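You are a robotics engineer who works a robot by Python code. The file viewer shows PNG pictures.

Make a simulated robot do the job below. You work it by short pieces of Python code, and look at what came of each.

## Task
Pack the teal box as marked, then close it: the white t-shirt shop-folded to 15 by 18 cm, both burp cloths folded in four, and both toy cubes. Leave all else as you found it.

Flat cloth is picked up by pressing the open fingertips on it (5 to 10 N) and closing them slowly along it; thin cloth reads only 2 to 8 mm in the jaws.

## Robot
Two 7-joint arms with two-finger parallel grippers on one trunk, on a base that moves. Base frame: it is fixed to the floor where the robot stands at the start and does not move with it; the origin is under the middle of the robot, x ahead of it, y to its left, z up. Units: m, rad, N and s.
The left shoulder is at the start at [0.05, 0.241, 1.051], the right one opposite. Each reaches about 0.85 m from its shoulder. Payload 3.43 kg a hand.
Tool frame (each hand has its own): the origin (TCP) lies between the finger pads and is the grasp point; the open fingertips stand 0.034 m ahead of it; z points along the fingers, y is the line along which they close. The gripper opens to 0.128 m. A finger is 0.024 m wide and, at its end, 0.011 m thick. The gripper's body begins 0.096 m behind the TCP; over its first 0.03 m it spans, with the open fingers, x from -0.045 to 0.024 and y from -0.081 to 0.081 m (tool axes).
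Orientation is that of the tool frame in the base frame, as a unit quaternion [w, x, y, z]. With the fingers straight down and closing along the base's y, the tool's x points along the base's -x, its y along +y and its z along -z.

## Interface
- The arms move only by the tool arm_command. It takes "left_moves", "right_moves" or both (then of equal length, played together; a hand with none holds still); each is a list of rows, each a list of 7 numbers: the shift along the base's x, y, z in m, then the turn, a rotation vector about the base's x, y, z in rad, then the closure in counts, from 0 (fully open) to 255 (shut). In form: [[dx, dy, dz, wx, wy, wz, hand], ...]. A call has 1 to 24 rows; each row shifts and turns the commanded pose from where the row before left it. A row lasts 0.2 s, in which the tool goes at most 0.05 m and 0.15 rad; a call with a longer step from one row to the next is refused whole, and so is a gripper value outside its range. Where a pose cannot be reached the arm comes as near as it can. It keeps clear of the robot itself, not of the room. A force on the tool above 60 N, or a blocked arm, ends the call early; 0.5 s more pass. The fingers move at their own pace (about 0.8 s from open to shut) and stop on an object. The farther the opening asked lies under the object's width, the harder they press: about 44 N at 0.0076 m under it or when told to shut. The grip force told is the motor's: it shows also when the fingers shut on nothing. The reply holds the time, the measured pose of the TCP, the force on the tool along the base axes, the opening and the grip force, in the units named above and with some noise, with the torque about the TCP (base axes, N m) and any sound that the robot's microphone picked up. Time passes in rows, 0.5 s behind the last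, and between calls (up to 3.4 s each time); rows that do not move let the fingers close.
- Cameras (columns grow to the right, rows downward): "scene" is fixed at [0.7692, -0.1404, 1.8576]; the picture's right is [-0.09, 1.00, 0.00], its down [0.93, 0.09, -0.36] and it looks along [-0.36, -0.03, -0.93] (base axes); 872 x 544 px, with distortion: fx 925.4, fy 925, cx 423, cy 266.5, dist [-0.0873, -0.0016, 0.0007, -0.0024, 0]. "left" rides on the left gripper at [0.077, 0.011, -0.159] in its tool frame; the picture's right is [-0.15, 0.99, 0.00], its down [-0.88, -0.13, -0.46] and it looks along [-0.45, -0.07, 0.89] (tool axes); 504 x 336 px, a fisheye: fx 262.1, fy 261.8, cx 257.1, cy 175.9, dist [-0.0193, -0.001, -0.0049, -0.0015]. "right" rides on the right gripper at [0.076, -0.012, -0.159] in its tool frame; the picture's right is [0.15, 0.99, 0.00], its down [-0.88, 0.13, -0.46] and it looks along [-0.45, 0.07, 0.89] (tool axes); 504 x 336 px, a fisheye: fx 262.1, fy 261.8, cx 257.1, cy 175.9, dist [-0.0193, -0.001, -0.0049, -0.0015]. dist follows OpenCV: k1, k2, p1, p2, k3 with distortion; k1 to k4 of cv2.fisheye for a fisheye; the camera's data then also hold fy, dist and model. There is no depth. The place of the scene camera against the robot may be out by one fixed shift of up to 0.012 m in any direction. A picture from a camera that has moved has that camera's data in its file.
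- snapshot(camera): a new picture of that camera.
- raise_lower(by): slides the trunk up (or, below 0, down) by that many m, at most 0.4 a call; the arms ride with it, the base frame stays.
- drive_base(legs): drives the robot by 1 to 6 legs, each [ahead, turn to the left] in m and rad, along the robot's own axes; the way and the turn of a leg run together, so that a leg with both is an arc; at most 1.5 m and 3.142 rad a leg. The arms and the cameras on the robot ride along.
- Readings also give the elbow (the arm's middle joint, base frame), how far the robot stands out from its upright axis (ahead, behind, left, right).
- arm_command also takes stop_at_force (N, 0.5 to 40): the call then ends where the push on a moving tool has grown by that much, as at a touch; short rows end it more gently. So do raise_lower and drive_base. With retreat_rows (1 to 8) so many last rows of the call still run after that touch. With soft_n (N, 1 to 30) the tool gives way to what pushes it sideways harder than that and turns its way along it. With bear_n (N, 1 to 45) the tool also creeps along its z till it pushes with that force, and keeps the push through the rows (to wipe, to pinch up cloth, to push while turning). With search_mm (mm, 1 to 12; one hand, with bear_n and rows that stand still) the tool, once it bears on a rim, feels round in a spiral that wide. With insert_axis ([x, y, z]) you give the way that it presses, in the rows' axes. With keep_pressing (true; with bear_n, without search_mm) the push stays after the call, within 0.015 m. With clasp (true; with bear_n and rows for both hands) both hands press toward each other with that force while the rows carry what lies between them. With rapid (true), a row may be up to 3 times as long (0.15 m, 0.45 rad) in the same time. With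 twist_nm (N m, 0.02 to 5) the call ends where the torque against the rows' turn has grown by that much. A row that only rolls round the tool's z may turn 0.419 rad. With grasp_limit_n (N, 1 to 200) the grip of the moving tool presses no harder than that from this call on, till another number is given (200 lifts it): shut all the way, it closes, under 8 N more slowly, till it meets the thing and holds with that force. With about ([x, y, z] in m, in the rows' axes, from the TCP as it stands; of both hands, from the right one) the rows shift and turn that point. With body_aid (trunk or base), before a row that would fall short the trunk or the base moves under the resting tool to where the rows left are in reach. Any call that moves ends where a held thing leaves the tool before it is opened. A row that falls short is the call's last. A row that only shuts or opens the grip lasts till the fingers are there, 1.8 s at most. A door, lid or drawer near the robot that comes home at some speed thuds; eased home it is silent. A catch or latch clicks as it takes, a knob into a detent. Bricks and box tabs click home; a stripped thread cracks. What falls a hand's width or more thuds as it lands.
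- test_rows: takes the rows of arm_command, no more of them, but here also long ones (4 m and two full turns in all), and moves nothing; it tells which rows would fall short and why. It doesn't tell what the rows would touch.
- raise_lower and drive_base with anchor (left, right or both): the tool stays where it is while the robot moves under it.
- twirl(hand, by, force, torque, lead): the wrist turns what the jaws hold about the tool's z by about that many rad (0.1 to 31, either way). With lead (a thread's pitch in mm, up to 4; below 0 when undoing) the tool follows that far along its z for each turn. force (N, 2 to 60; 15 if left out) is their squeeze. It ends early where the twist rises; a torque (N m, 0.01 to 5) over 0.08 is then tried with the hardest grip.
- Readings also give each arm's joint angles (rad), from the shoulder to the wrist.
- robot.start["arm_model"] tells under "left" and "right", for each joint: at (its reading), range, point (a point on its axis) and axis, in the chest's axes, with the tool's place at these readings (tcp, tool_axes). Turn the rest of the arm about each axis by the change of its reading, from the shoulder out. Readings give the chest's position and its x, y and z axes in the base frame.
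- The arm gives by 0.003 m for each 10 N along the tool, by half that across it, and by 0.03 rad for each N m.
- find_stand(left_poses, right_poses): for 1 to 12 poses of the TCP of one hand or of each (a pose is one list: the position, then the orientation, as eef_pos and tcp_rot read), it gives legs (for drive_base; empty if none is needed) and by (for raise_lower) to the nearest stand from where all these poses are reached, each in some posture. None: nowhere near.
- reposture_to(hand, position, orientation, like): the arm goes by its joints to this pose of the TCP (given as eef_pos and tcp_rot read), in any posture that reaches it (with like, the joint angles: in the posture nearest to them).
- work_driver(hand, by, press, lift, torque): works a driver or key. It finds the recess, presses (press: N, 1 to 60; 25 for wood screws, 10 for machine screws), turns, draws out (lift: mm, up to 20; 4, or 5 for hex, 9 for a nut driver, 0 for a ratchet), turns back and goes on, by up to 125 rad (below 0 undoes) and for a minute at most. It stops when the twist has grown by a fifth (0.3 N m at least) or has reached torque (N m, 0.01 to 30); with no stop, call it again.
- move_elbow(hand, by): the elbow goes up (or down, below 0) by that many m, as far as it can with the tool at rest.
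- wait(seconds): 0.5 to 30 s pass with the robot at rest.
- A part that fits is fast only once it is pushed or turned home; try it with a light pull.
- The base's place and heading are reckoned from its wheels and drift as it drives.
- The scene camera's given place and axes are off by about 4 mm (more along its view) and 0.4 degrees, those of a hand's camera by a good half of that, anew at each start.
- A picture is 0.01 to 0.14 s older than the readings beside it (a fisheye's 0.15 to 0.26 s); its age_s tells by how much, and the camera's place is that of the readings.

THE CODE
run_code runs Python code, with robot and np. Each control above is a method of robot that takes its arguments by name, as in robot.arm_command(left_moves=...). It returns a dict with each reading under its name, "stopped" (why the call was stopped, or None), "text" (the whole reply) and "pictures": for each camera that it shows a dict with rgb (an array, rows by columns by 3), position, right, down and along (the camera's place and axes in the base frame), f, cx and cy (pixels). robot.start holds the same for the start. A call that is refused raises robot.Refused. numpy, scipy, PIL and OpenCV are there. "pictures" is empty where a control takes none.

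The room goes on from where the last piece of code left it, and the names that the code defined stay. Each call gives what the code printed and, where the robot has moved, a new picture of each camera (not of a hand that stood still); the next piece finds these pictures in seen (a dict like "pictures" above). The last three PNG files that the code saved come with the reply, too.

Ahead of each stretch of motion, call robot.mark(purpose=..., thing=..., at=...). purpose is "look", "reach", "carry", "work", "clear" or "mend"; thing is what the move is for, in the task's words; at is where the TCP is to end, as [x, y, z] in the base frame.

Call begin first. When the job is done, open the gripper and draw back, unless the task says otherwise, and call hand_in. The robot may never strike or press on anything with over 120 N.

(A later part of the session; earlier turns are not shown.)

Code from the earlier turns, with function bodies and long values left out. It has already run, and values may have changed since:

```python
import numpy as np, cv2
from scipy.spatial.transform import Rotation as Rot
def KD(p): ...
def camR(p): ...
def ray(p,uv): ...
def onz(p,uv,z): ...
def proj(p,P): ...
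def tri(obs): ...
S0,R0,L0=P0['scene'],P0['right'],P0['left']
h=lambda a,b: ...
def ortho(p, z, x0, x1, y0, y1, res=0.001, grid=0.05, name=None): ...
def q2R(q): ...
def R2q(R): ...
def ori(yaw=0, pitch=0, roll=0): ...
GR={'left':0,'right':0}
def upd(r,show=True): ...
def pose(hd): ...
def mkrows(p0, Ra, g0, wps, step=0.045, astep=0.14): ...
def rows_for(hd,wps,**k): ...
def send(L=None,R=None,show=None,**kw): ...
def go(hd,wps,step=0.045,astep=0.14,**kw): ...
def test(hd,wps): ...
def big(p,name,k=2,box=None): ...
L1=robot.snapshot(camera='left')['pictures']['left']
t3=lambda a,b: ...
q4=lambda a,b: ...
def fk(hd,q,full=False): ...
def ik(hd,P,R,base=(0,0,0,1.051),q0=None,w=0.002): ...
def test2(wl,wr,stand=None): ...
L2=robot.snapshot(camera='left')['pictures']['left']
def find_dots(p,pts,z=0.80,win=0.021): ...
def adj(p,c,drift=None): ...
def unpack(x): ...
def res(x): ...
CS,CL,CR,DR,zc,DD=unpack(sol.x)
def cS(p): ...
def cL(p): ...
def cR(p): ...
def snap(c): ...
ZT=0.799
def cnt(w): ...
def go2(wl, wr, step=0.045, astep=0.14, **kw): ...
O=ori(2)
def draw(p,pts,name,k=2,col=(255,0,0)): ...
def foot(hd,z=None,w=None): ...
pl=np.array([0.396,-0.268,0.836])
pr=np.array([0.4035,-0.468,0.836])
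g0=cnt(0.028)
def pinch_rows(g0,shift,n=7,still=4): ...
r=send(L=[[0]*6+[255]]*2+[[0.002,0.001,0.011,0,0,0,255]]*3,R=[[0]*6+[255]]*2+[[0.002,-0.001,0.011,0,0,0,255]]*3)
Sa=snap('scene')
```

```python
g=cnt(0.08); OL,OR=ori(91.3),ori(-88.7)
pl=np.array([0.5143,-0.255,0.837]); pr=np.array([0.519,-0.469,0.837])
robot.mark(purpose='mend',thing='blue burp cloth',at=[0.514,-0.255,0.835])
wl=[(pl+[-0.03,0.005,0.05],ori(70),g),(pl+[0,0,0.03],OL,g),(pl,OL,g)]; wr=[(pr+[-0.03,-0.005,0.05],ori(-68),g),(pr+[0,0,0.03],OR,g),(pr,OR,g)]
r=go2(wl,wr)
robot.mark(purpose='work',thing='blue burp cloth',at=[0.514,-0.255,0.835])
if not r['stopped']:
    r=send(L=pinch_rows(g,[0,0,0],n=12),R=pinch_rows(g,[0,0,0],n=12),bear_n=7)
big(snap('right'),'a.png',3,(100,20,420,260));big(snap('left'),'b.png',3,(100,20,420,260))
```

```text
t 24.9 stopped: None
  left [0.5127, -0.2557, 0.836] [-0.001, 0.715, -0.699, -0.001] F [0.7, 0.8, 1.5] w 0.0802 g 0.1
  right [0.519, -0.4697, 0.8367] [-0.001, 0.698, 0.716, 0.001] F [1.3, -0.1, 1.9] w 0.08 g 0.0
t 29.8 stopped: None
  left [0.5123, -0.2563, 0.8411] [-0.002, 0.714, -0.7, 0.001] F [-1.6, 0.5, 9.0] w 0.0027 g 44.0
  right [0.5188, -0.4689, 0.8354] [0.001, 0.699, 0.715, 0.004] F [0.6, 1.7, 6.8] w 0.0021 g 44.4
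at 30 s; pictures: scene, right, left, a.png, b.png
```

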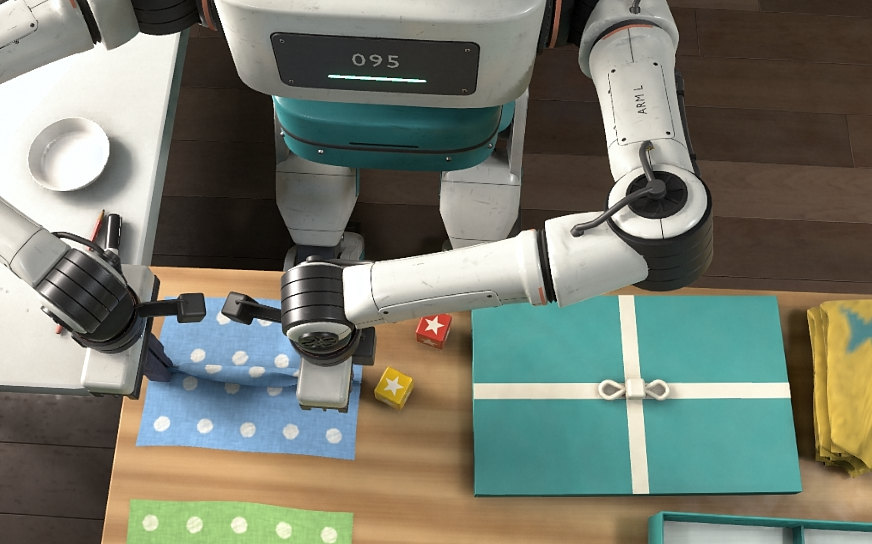

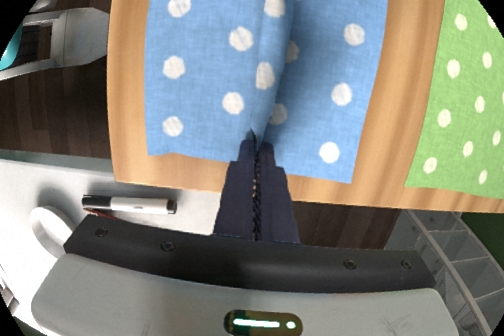

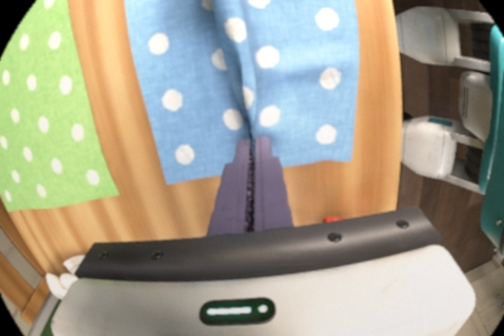

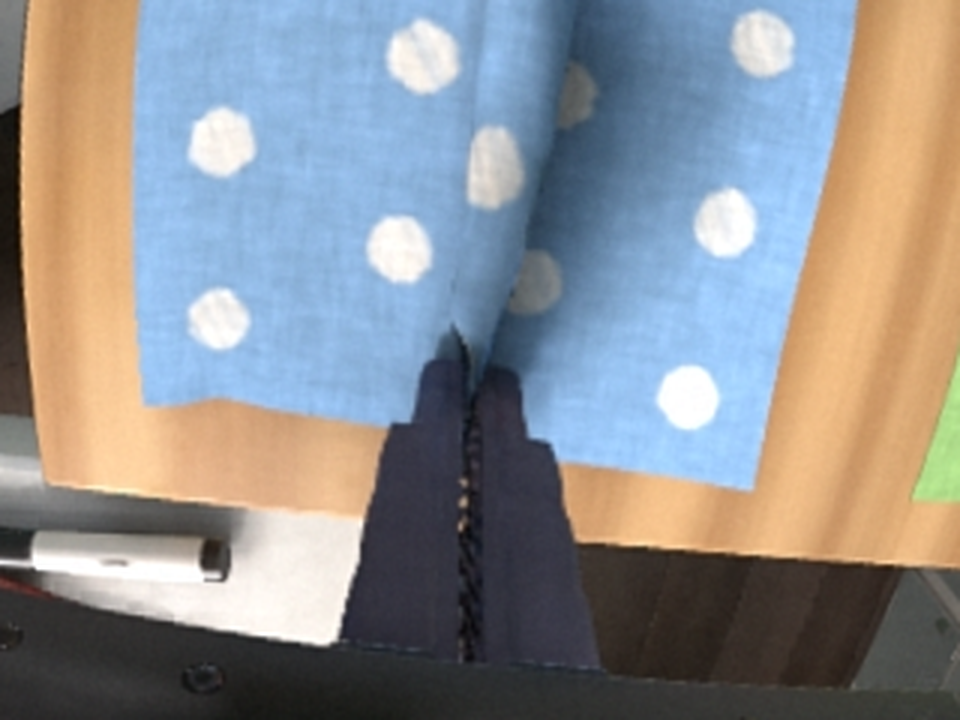

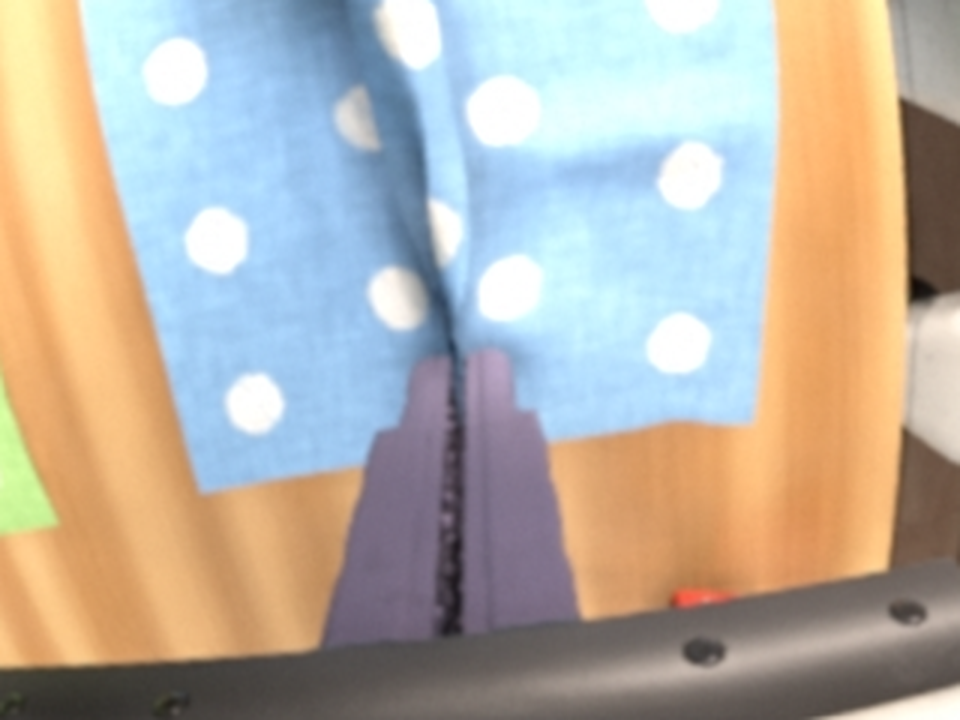

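```python
robot.mark(purpose='work',thing='blue burp cloth',at=[0.61,-0.252,0.955])
r=go2([([0.514,-0.254,0.90],None,None),([0.54,-0.254,0.955],None,None),([0.61,-0.252,0.955],None,None)],
      [([0.519,-0.471,0.90],None,None),([0.545,-0.470,0.955],None,None),([0.615,-0.469,0.955],None,None)],step=0.025)
big(snap('right'),'a.png',2);big(snap('left'),'b.png',2)
```

```text
t 32.0 stopped: None
  left [0.6114, -0.2517, 0.9517] [0.004, 0.714, -0.7, 0.001] F [-1.9, -2.9, 0.4] w 0.0025 g 43.7
  right [0.6154, -0.4686, 0.952] [-0.004, 0.698, 0.716, 0.002] F [-0.5, 3.7, -0.5] w 0.0021 g 43.8
at 33 s; pictures: scene, right, left, a.png, b.png
```

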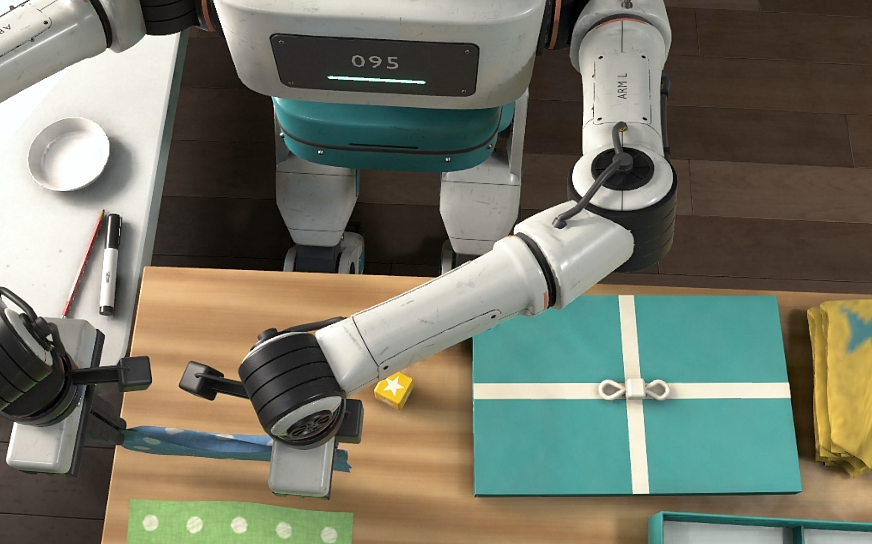

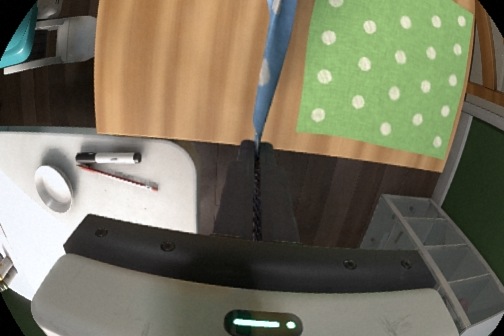

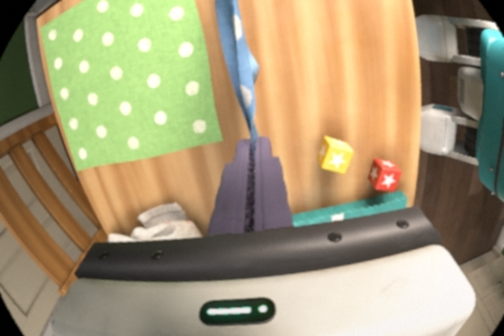

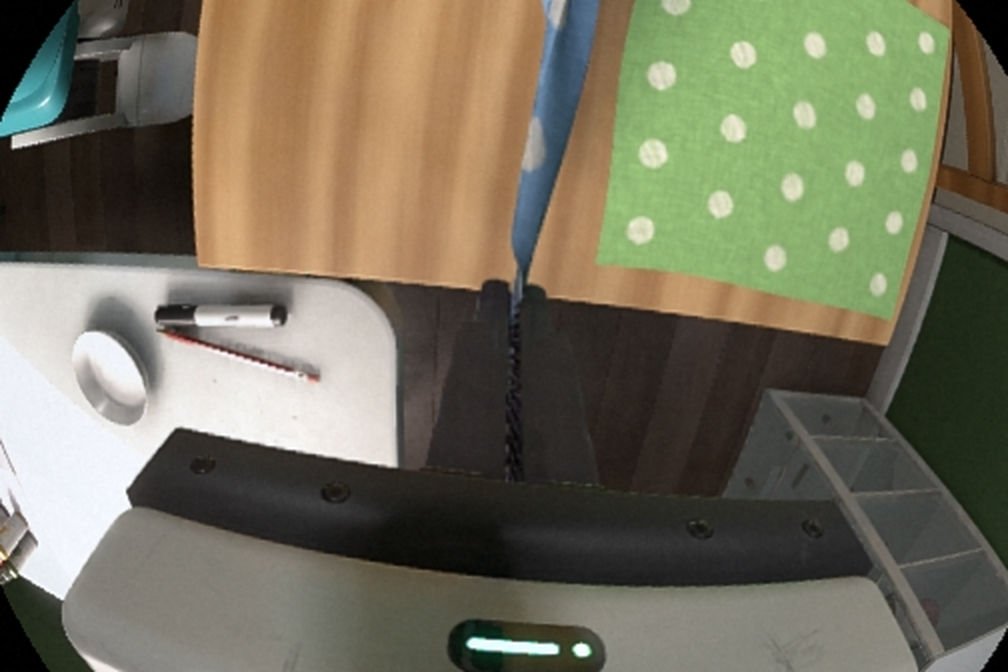

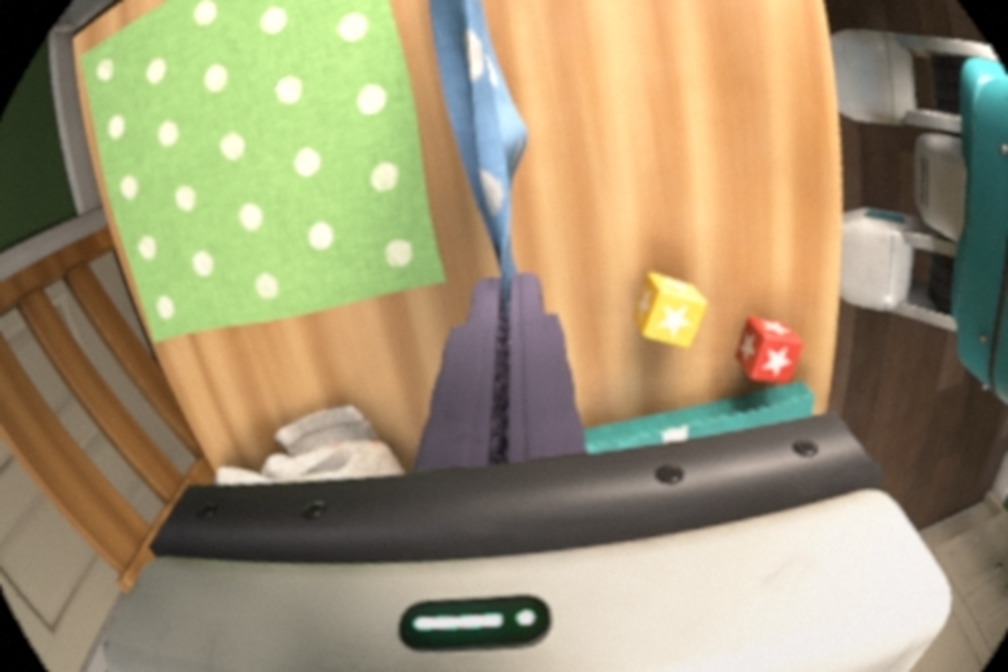

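```python
def tip(p,R,g=None,n=None):
    w=(np.array(p,float)-R.apply([0,0,0.034]),R,g)
    return w if n is None else w+(n,)
def pit(R,deg): return Rot.from_euler('y',-deg,degrees=True)*R
def rol(R,deg): return Rot.from_euler('x',deg,degrees=True)*R
def laypath(y,O,dx=0):
    return [tip([0.59+dx,y,0.885],pit(O,8)),tip([0.55+dx,y,0.845],pit(O,22)),tip([0.505+dx,y,0.817],pit(O,35))]
robot.mark(purpose='work',thing='blue burp cloth',at=[0.486,-0.254,0.845])
r=go2(laypath(-0.254,OL),laypath(-0.469,OR,0.002),step=0.02)
robot.mark(purpose='clear',thing='blue burp cloth',at=[0.44,-0.254,0.89])
def relpath(y,O,dx=0):
    return [tip([0.505+dx,y,0.818],pit(O,35),cnt(0.02),2),tip([0.505+dx,y,0.818],pit(O,35),None,2),tip([0.475+dx,y,0.835],pit(O,35),None,2),tip([0.46+dx,y,0.875],pit(O,25),None,2)]
r=go2(relpath(-0.254,OL),relpath(-0.469,OR,0.002),step=0.025)
Sa=snap('scene'); ortho(Sa,ZT+.004,0.36,0.72,-0.55,-0.1,0.0005,name='a.png')
```

```text
t 34.8 stopped: None
  left [0.4984, -0.2541, 0.8528] [-0.192, 0.688, -0.671, 0.199] F [-1.3, -2.3, 0.2] w 0.0027 g 43.8
  right [0.5066, -0.4699, 0.8565] [0.188, 0.675, 0.689, 0.185] F [1.4, 2.6, 0.2] w 0.0021 g 44.1
t 35.6 stopped: None
  left [0.4918, -0.2533, 0.8489] [-0.203, 0.685, -0.669, 0.205] F [-0.1, -1.3, 0.5] w 0.0095 g 0.5
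  right [0.5069, -0.4696, 0.855] [0.19, 0.675, 0.69, 0.181] F [1.7, 0.4, 0.5] w 0.0101 g 0.1
at 36 s; pictures: scene, right, left, a.png
```

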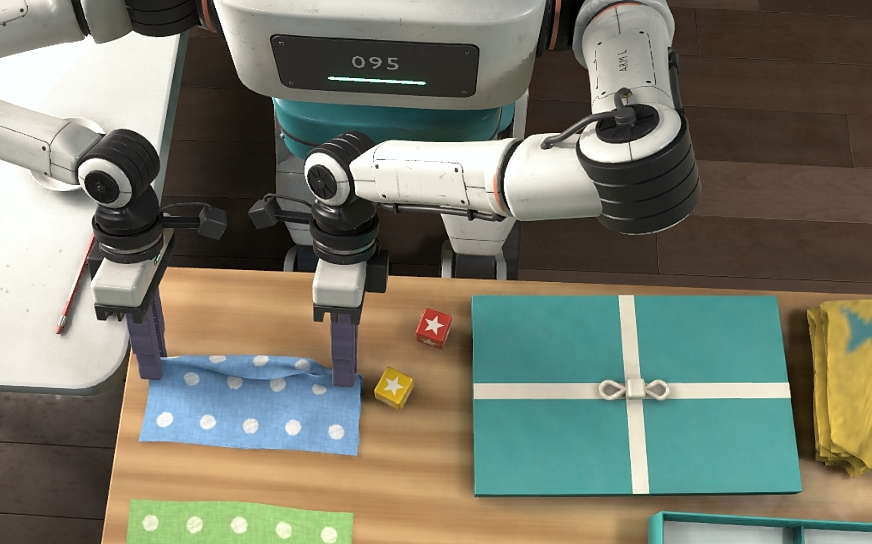

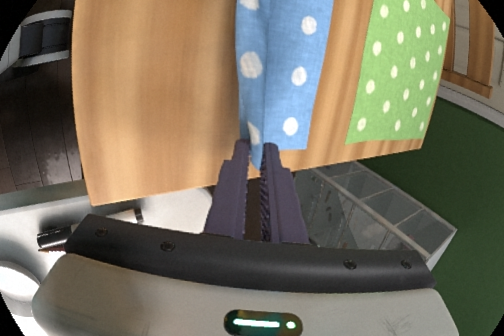

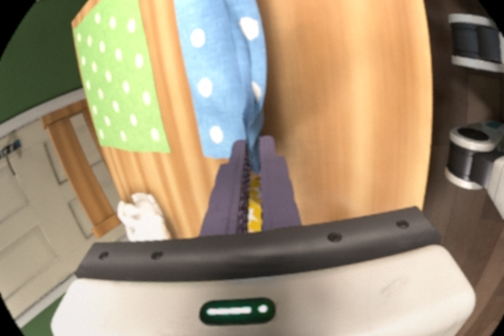

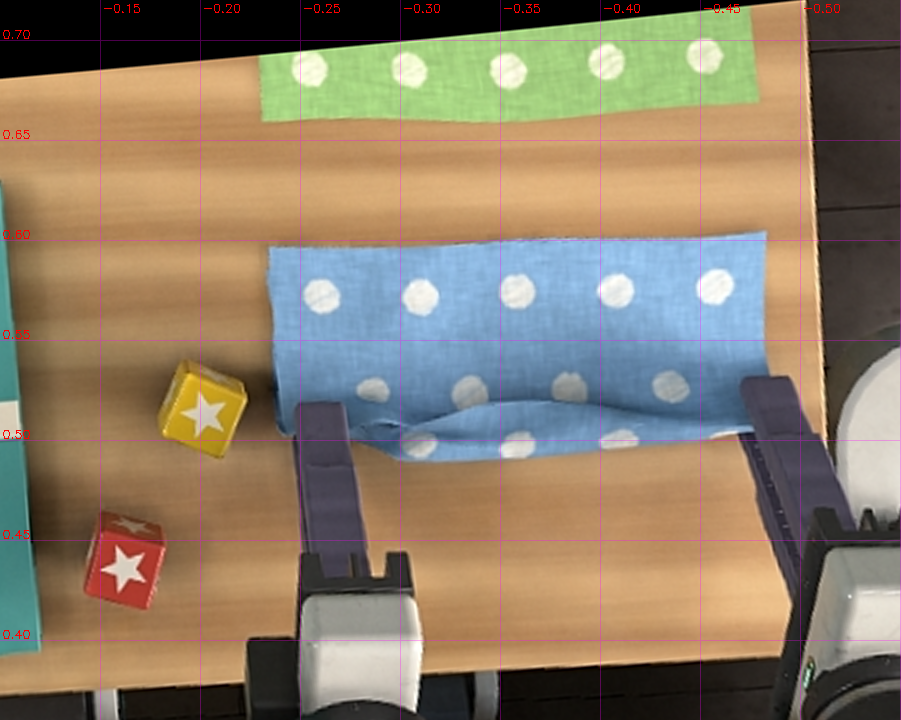

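```python
print(r['text']); print(r.keys())
```

```text
time_s: 35.6
left_eef_pos: [0.4918, -0.2533, 0.8489]
left_tcp_rot: [-0.203, 0.685, -0.669, 0.205]
left_ft_force: [-0.1, -1.3, 0.5]
left_torque: [0.4, -0.01, 0.2]
left_width: 0.0095
left_grip_force: 0.5
left_joint angles: [2.098, 0.019, -1.958, 2.108, -1.834, 1.26, 0.569]
left_elbow: [0.417, -0.002, 1.199]
right_eef_pos: [0.5069, -0.4696, 0.855]
right_tcp_rot: [0.19, 0.675, 0.69, 0.181]
right_ft_force: [1.7, 0.4, 0.5]
right_torque: [-0.13, 0.21, -0.08]
right_width: 0.0101
right_grip_force: 0.1
right_joint angles: [1.794, 1.183, -1.77, 2.508, -2.039, 1.41, -0.188]
right_elbow: [0.301, -0.755, 1.076]
right hand out of reach, approached as far as the arm can: row 1 (row 1: joint 4 at its end (1 is at the shoulder); short by 0.011 m and 0.035 rad)
left joints allow a turn about the tool's z of: [3.665, -2.793]
right joints allow a turn about the tool's z of: [3.142, -2.793]
trunk travel left (down, up): [-0.222, 0.179]
robot x, y, heading: [0.1012, -0.2411, 0.03]
stands out: [0.43, 0.28, 0.3, 0.58]
chest position: [0.102, -0.2404, 1.0497]
chest axes: [[0.9995, 0.0309, 0.0], [-0.0309, 0.9995, 0.0001], [0.0, -0.0001, 1.0]]
dict_keys(['stopped', 'text', 'time_s', 'left_eef_pos', 'left_tcp_rot', 'left_ft_force', 'left_torque', 'left_width', 'left_grip_force', 'left_joint angles', 'left_elbow', 'right_eef_pos', 'right_tcp_rot', 'right_ft_force', 'right_torque', 'right_width', 'right_grip_force', 'right_joint angles', 'right_elbow', 'right hand out of reach, approached as far as the arm can', "left joints allow a turn about the tool's z of", "right joints allow a turn about the tool's z of", 'trunk travel left (down, up)', 'robot x, y, heading', 'stands out', 'chest position', 'chest axes', 'pictures'])
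at 36 s; pictures: none, as the robot has not moved
```

```python
_upd=upd
def upd(r,show=True):
    _upd(r,show)
    for k in r:
        if 'reach' in k or 'sound' in k or 'heard' in k: print('  !!',k,r[k])
    return r
def short(r): return any('out of reach' in k for k in r)
def send(L=None,R=None,show=None,check=True,**kw):
    if L and R:
        n=max(len(L),len(R))
        L=L+[[0]*6+[L[-1][6]]]*(n-len(L)); R=R+[[0]*6+[R[-1][6]]]*(n-len(R))
    n=len(L or R); r=None
    for i in range(0,n,24):
        a={}
        if L: a['left_moves']=L[i:i+24]
        if R: a['right_moves']=R[i:i+24]
        if check:
            t=robot.test_rows(**a)['text']
            if 'every row is in reach' not in t: raise RuntimeError(f'chunk {i}: '+t)
        r=robot.arm_command(**a,**kw)
        if L: GR['left']=a['left_moves'][-1][6]
        if R: GR['right']=a['right_moves'][-1][6]
        upd(r,show if show is not None else [x for x,y in(('left',L),('right',R)) if y])
        if r['stopped'] or short(r): break
    return r
GR['left']=GR['right']=cnt(0.01)
robot.mark(purpose='clear',thing='blue burp cloth',at=[0.48,-0.254,0.92])
def relpath(y,O,dx=0):
    return [tip([0.505+dx,y,0.822],pit(O,26),cnt(0.022),2),tip([0.482+dx,y,0.835],pit(O,14),None,2),tip([0.48+dx,y,0.885],pit(O,0),None,2)]
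r=go2(relpath(-0.254,OL),relpath(-0.469,OR,0.008),step=0.025)
Sa=snap('scene'); ortho(Sa,ZT+.004,0.36,0.72,-0.55,-0.1,0.0005,name='a.png')
```

```text
t 37.5 stopped: None
  left [0.4804, -0.254, 0.9188] [0.002, 0.715, -0.699, -0.002] F [-1.1, 0.4, -1.0] w 0.0225 g 0.1
  right [0.4882, -0.4695, 0.9194] [0.001, 0.7, 0.714, 0.002] F [0.3, 1.3, -1.1] w 0.0221 g 0.0
at 37 s; pictures: scene, right, left, a.png
```

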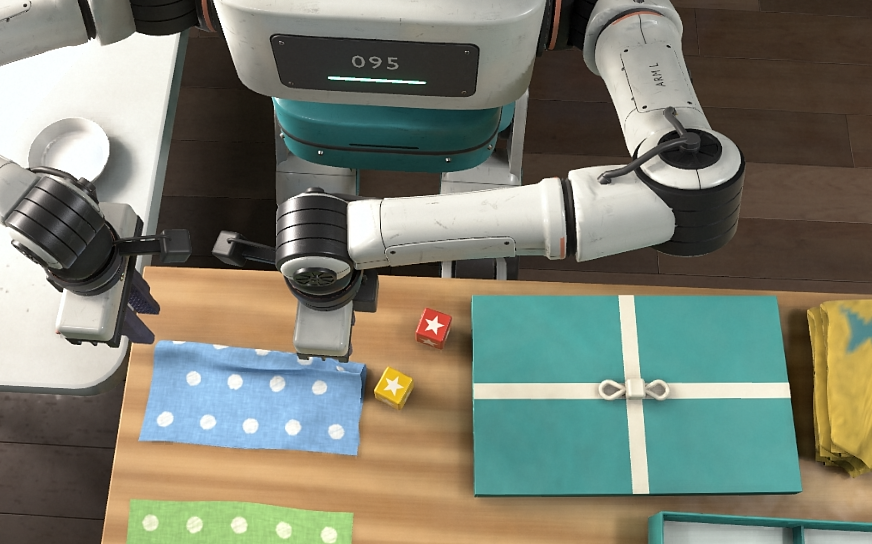

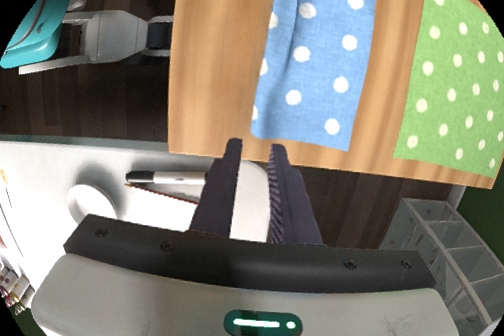

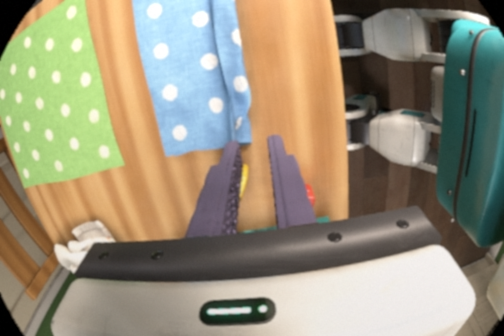

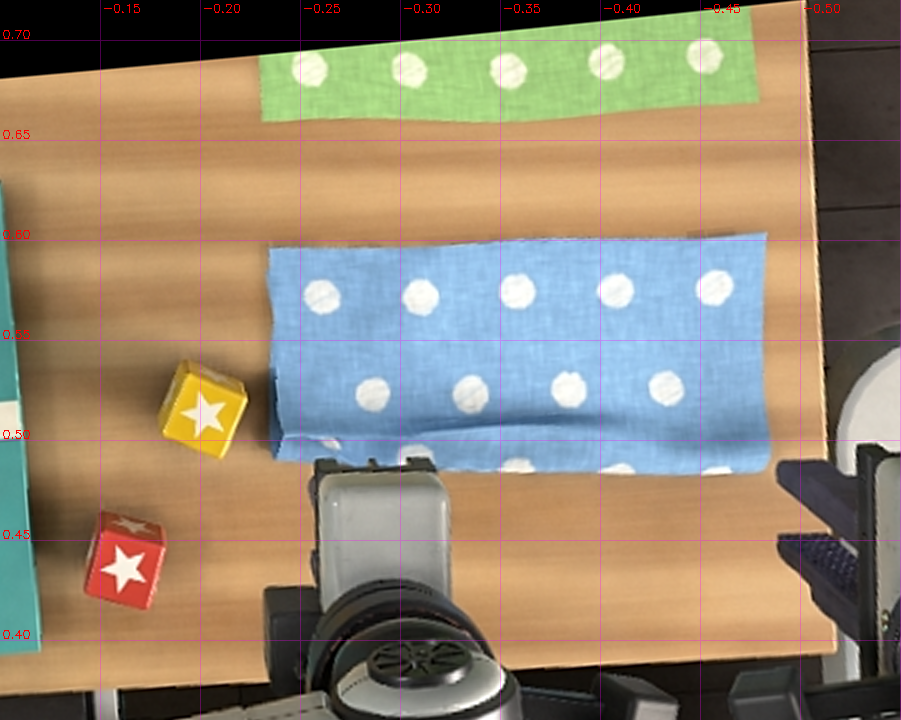

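```python
g=cnt(0.09); O1=ori(1.5)
pl=np.array([0.544,-0.3595,0.841])
robot.mark(purpose='reach',thing='blue burp cloth',at=[0.544,-0.36,0.838])
r=go2([(pl+[-0.01,0.02,0.06],ori(15),g),(pl+[0,0,0.025],O1,g),(pl,O1,g)],
      [([0.53,-0.585,0.95],OR,None),([0.535,-0.595,0.955],OR,None),([0.535,-0.595,0.955],OR,None)])
robot.mark(purpose='work',thing='blue burp cloth',at=[0.544,-0.36,0.838])
r=send(L=pinch_rows(g,[0,0,0],n=13),bear_n=8)
big(snap('left'),'b.png',3,(100,20,420,260))
big(snap('scene'),'a.png',3,(100,280,420,520))
```

```text
t 40.5 stopped: None
  left [0.5443, -0.3593, 0.8405] [0.0, -0.013, 1.0, -0.002] F [-0.5, 0.5, 2.0] w 0.0899 g 0.0
  right [0.5351, -0.5944, 0.9554] [0.001, 0.7, 0.714, 0.002] F [0.3, 0.0, 0.2] w 0.0221 g 0.0
t 47.5 stopped: None
  left [0.5442, -0.3598, 0.8355] [0.003, -0.012, 1.0, -0.002] F [-1.7, -0.3, 9.1] w 0.0027 g 44.0
at 48 s; pictures: scene, right, left, b.png, a.png
```

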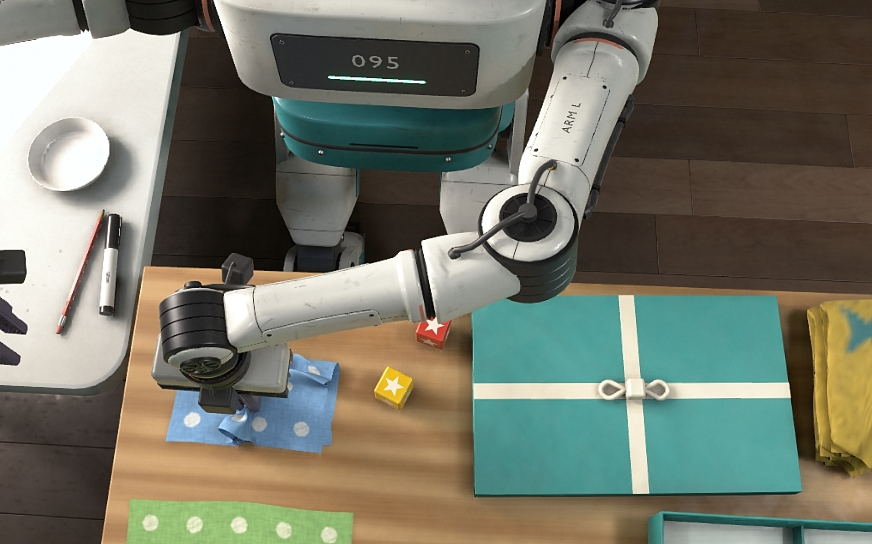

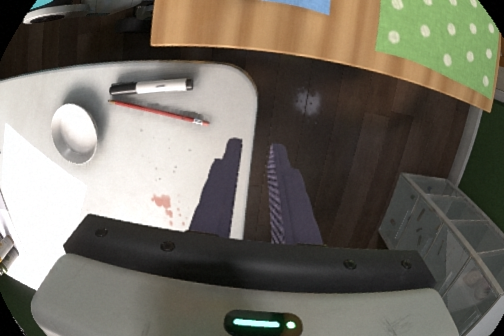

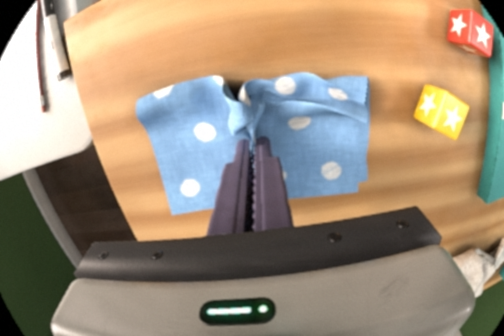

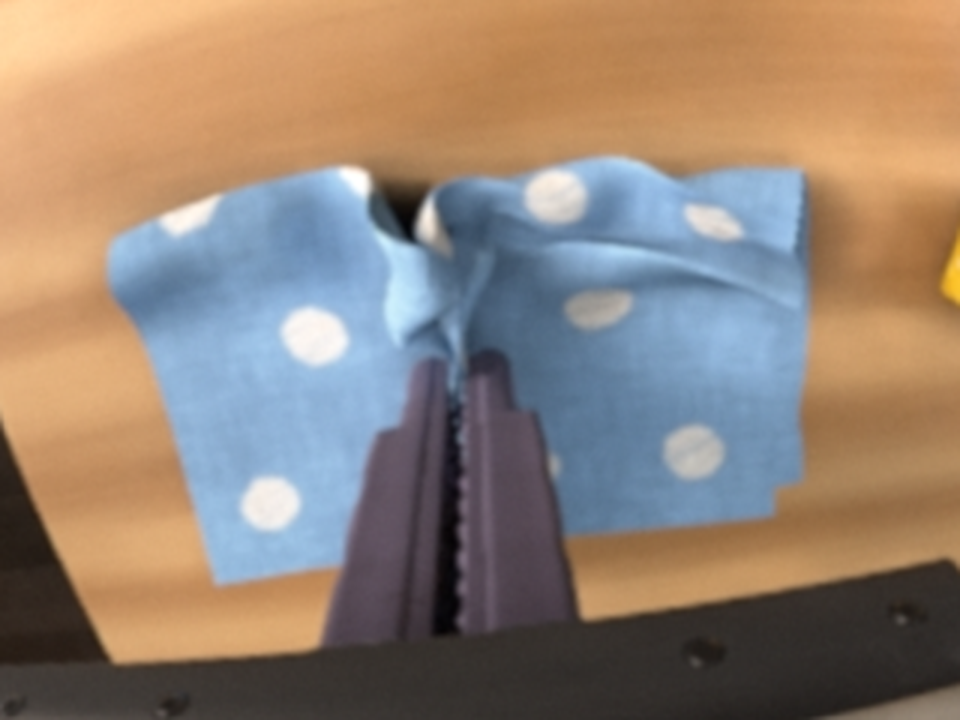

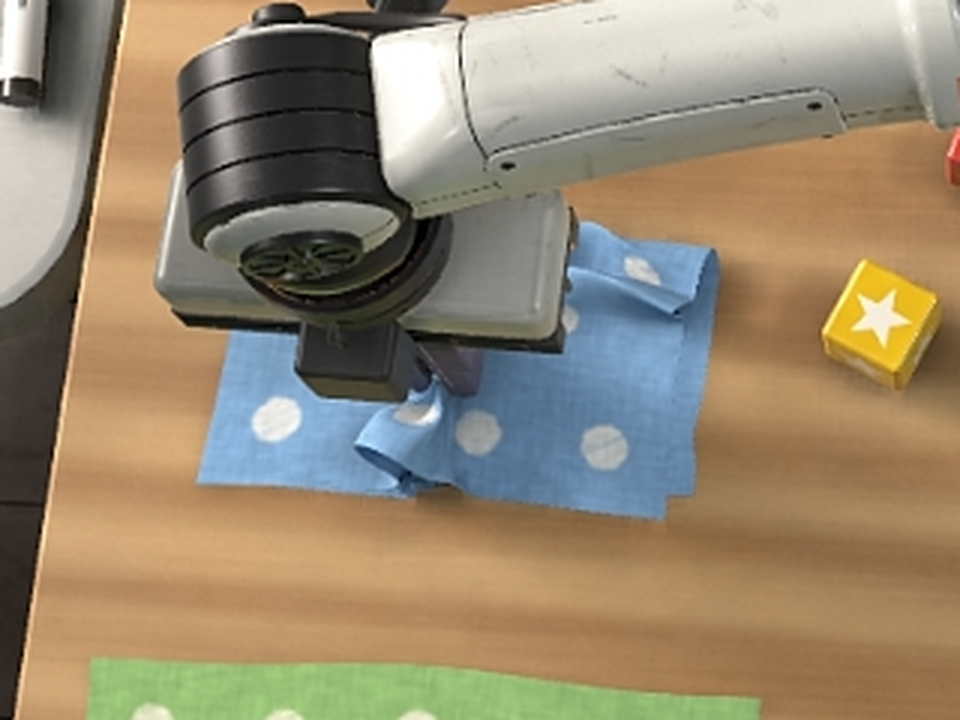

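```python
robot.mark(purpose='work',thing='blue burp cloth',at=[0.544,-0.35,0.96])
r=go('left',[([0.544,-0.3595,0.90],None,None),([0.544,-0.35,0.96],None,None)],step=0.025)
big(snap('left'),'b.png',3,(100,20,420,260))
big(snap('scene'),'a.png',3,(100,280,420,520))
big(snap('right'),'c.png',2)
```

```text
t 49.2 stopped: None
  left [0.5436, -0.3496, 0.9566] [0.002, -0.011, 1.0, -0.002] F [-0.6, 0.1, -1.9] w 0.0027 g 43.8
at 50 s; pictures: scene, left, b.png, a.png, c.png
```

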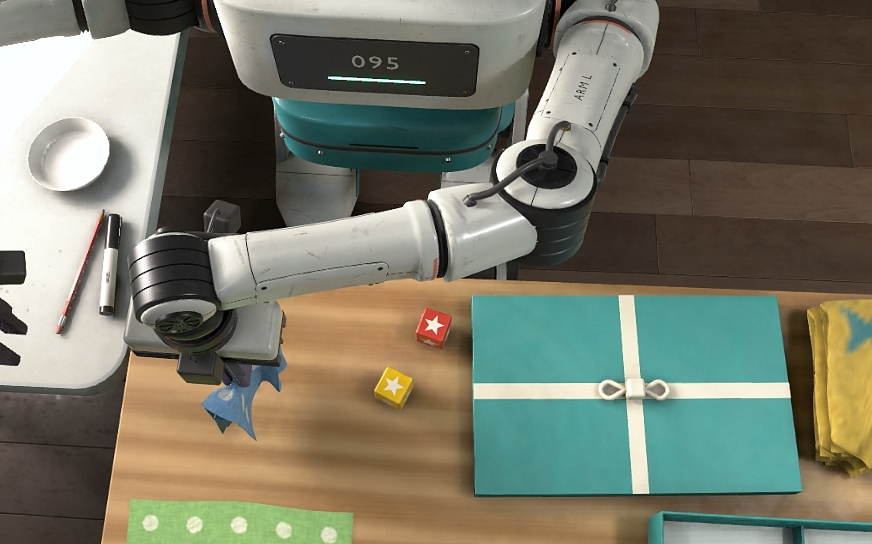

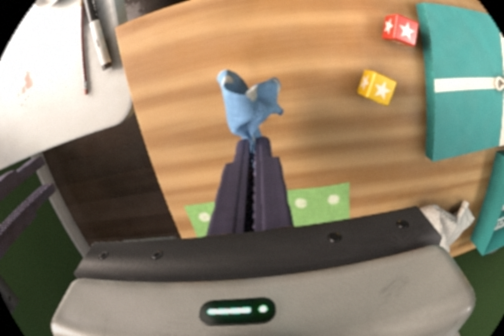

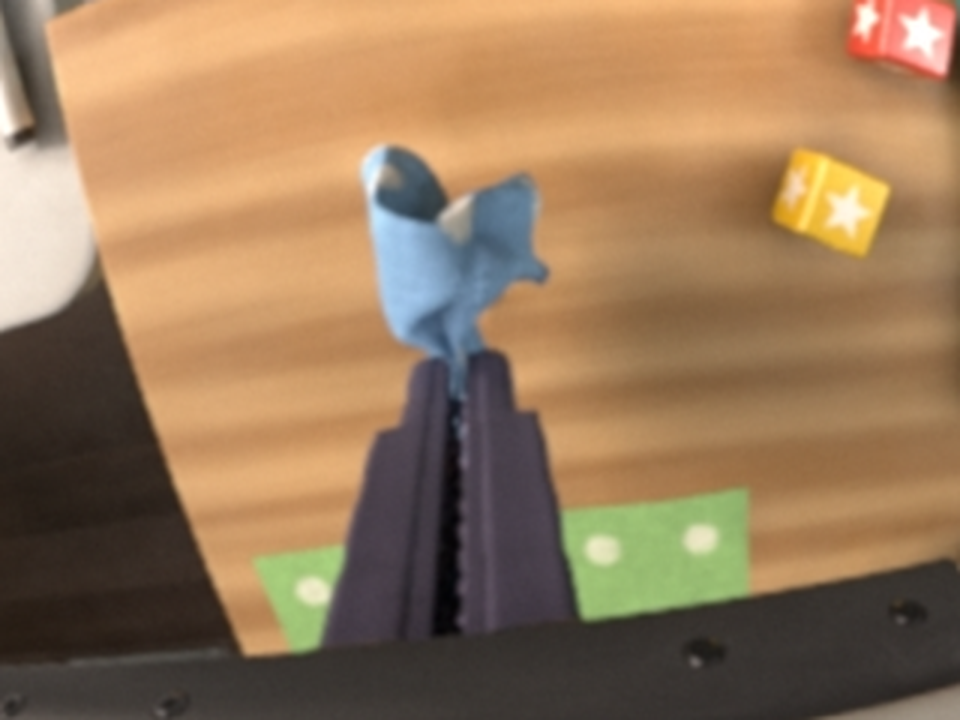

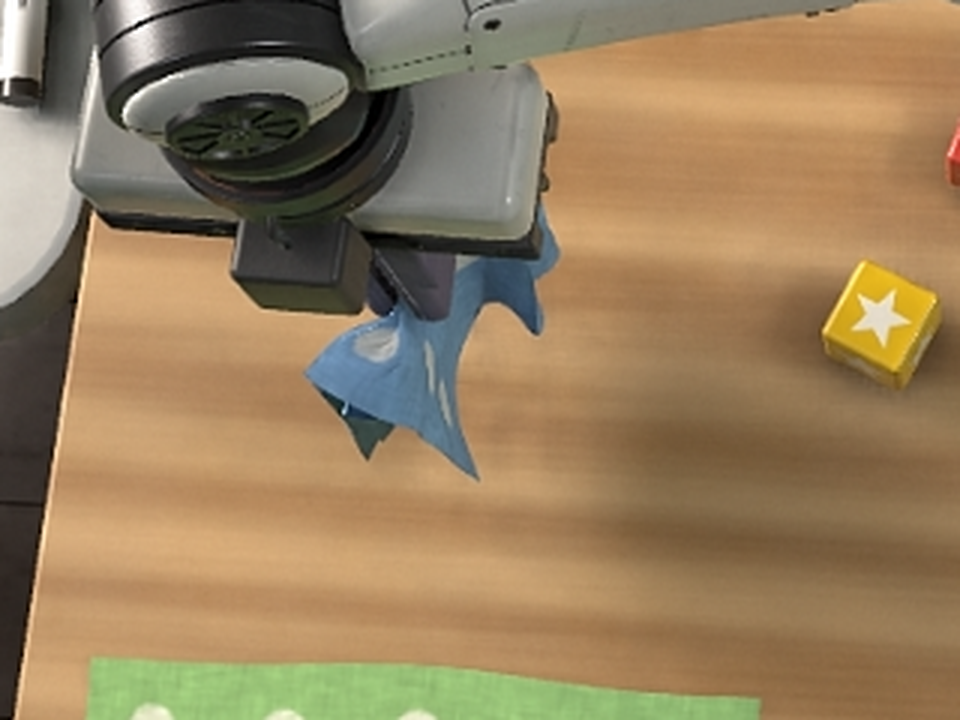

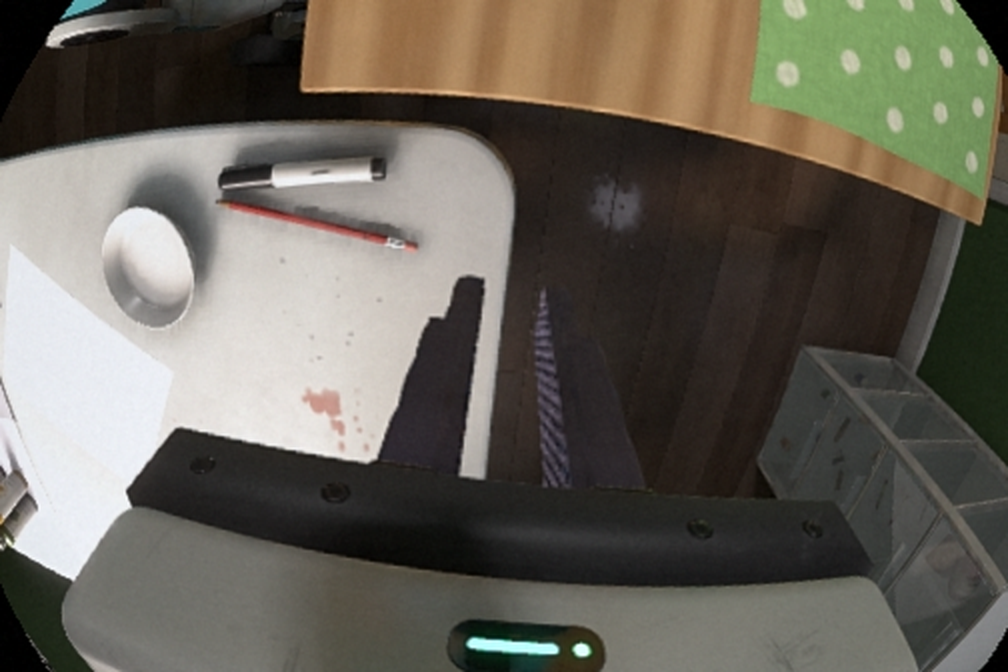

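```python
L1c=adj(L1,CL,DR); L2c=cL(L2)
big(L1,'a.png',6,(190,55,400,195)); big(L2,'b.png',6,(305,10,490,150))
```

```text
at 50 s; pictures: a.png, b.png
```

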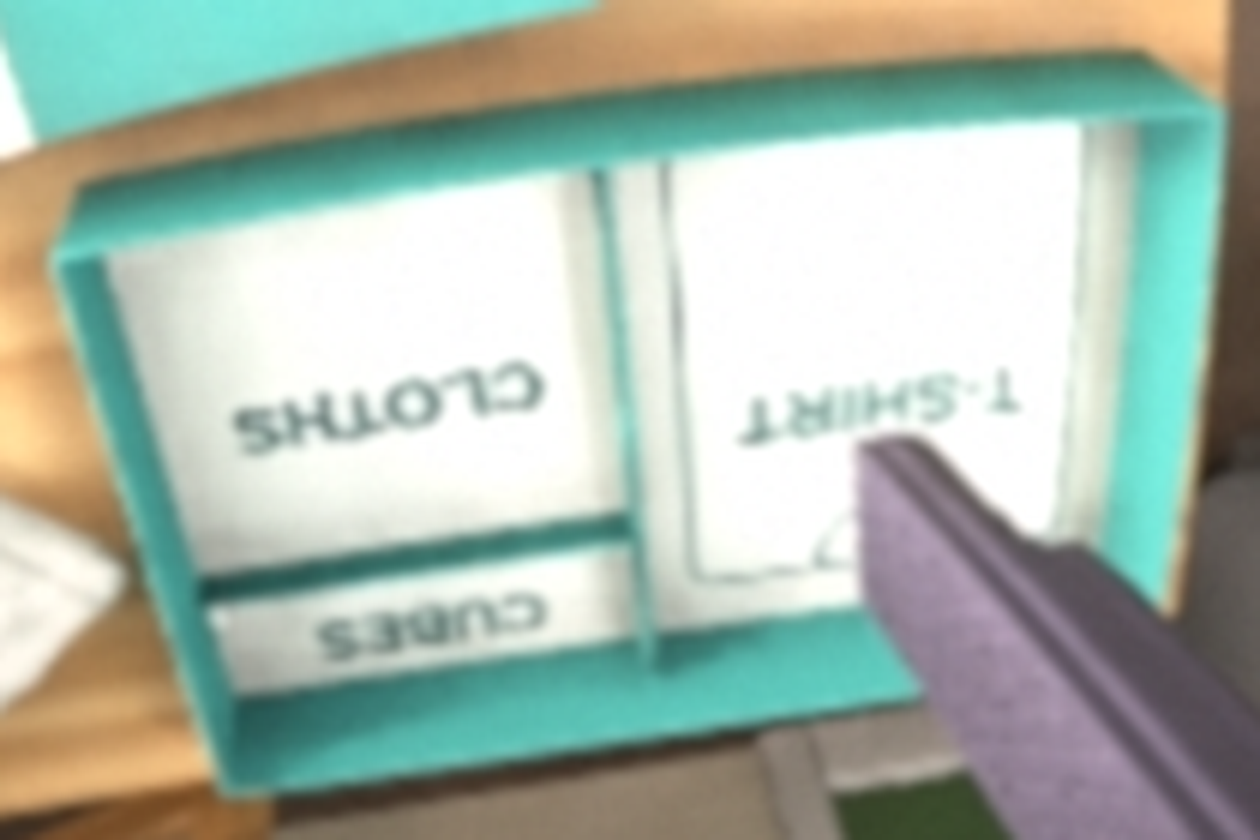

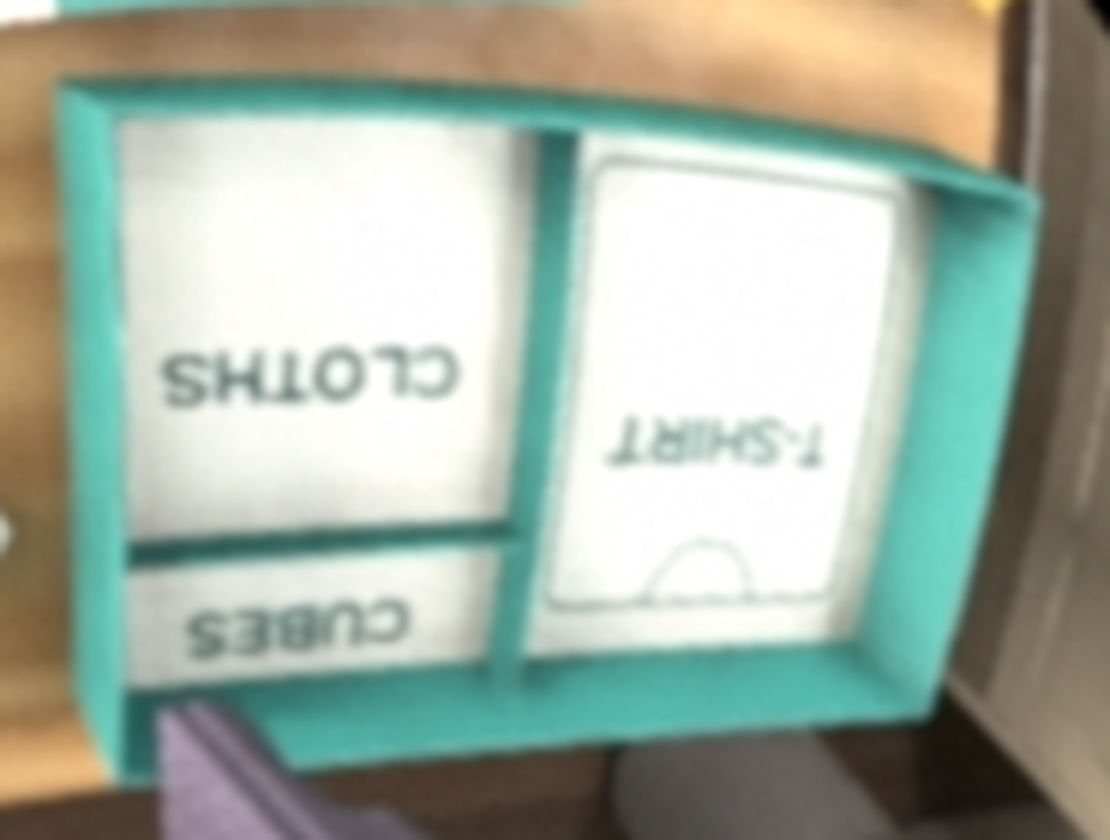

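```python
def zp(o,k): return lambda a,b:(o[0]+(a+.5)/k-.5,o[1]+(b+.5)/k-.5)
u1=zp((190,55),6);u2=zp((305,10),6)
for n,a,b in [('rimNR',(54,256),(108,112)),('rimNL',(1222,103),(1040,198)),('rimFR',(222,795),(116,783)),('botNR',(78,187),(58,82)),('div far top',(652,670),(520,688)),('div cross top',(632,535),(520,542)),('outline FR',(697,578),(548,604))]:
    print(n,tri([(L1c,u1(*a)),(L2c,u2(*b))]))
print('NR',tri([(cS(S0),h(1324,1024)),(L1c,u1(54,256)),(L2c,u2(108,112))]))
print('rim FL',onz(L2c,u2(935,718),0.855))
print('floor',onz(L2c,[u2(*a) for a in [(535,135),(505,522),(490,665),(858,640),(548,604),(828,597),(600,160),(897,190),(700,540)]],0.802))
print(onz(L1c,[u1(*a) for a in [(200,580),(622,512),(235,700),(636,640)]],0.802))
```

```text
rimNR (array([0.6386, 0.0953, 0.8538]), [0.0, 0.0])
rimNL (array([0.6316, 0.4485, 0.8546]), [0.0016, 0.0016])
rimFR (array([0.8559, 0.0977, 0.8562]), [0.0002, 0.0002])
botNR (array([0.6385, 0.0946, 0.8002]), [0.0001, 0.0001])
div far top (array([0.849 , 0.2603, 0.8273]), [0.0006, 0.0006])
div cross top (array([0.7961, 0.2577, 0.8143]), [0.0006, 0.0006])
outline FR (array([0.8296, 0.2827, 0.8007]), [0.0007, 0.0007])
NR (array([0.6374, 0.0954, 0.8566]), [0.001, 0.0006, 0.0011])
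rim FL [[0.8542 0.4572 0.855 ]]
floor [[0.6512 0.2548 0.802 ]
 [0.7948 0.2578 0.802 ]
 [0.8551 0.261  0.802 ]
 [0.8496 0.4503 0.802 ]
 [0.8295 0.2823 0.802 ]
 [0.8287 0.4253 0.802 ]
 [0.6579 0.2811 0.802 ]
 [0.6526 0.4218 0.802 ]
 [0.803  0.349  0.802 ]]
[[0.7974 0.0996 0.802 ]
 [0.7934 0.2557 0.802 ]
 [0.8568 0.0998 0.802 ]
 [0.8539 0.2575 0.802 ]]
at 50 s; pictures: none, as the robot has not moved
```

```python
robot.mark(purpose='carry',thing='blue burp cloth',at=[0.716,0.08,0.96])
r=upd(robot.drive_base(legs=[[0.088,0]])); print(r['robot x, y, heading'])
O0=ori(0)
if not r['stopped']:
    r=go('left',[tip([0.66,-0.2,0.97],O0),tip([0.712,0.0,0.965],O0),tip([0.716,0.075,0.925],O0)])
La=snap('left'); big(La,'a.png',2)
```

```text
t 51.2 stopped: None
  left [0.6351, -0.3466, 0.9564] [0.003, -0.012, 1.0, -0.001] F [-0.4, -0.2, 0.4] w 0.0027 g 43.6
  right [0.6265, -0.5908, 0.9552] [0.0, 0.7, 0.714, 0.0] F [0.5, 0.5, 0.1] w 0.0221 g 0.0
[0.1895, -0.2408, 0.03]
t 53.9 stopped: None
  left [0.716, 0.075, 0.9589] [0.002, 0.001, 1.0, 0.0] F [-0.5, -0.6, 0.5] w 0.0027 g 44.3
at 54 s; pictures: scene, right, left, a.png
```

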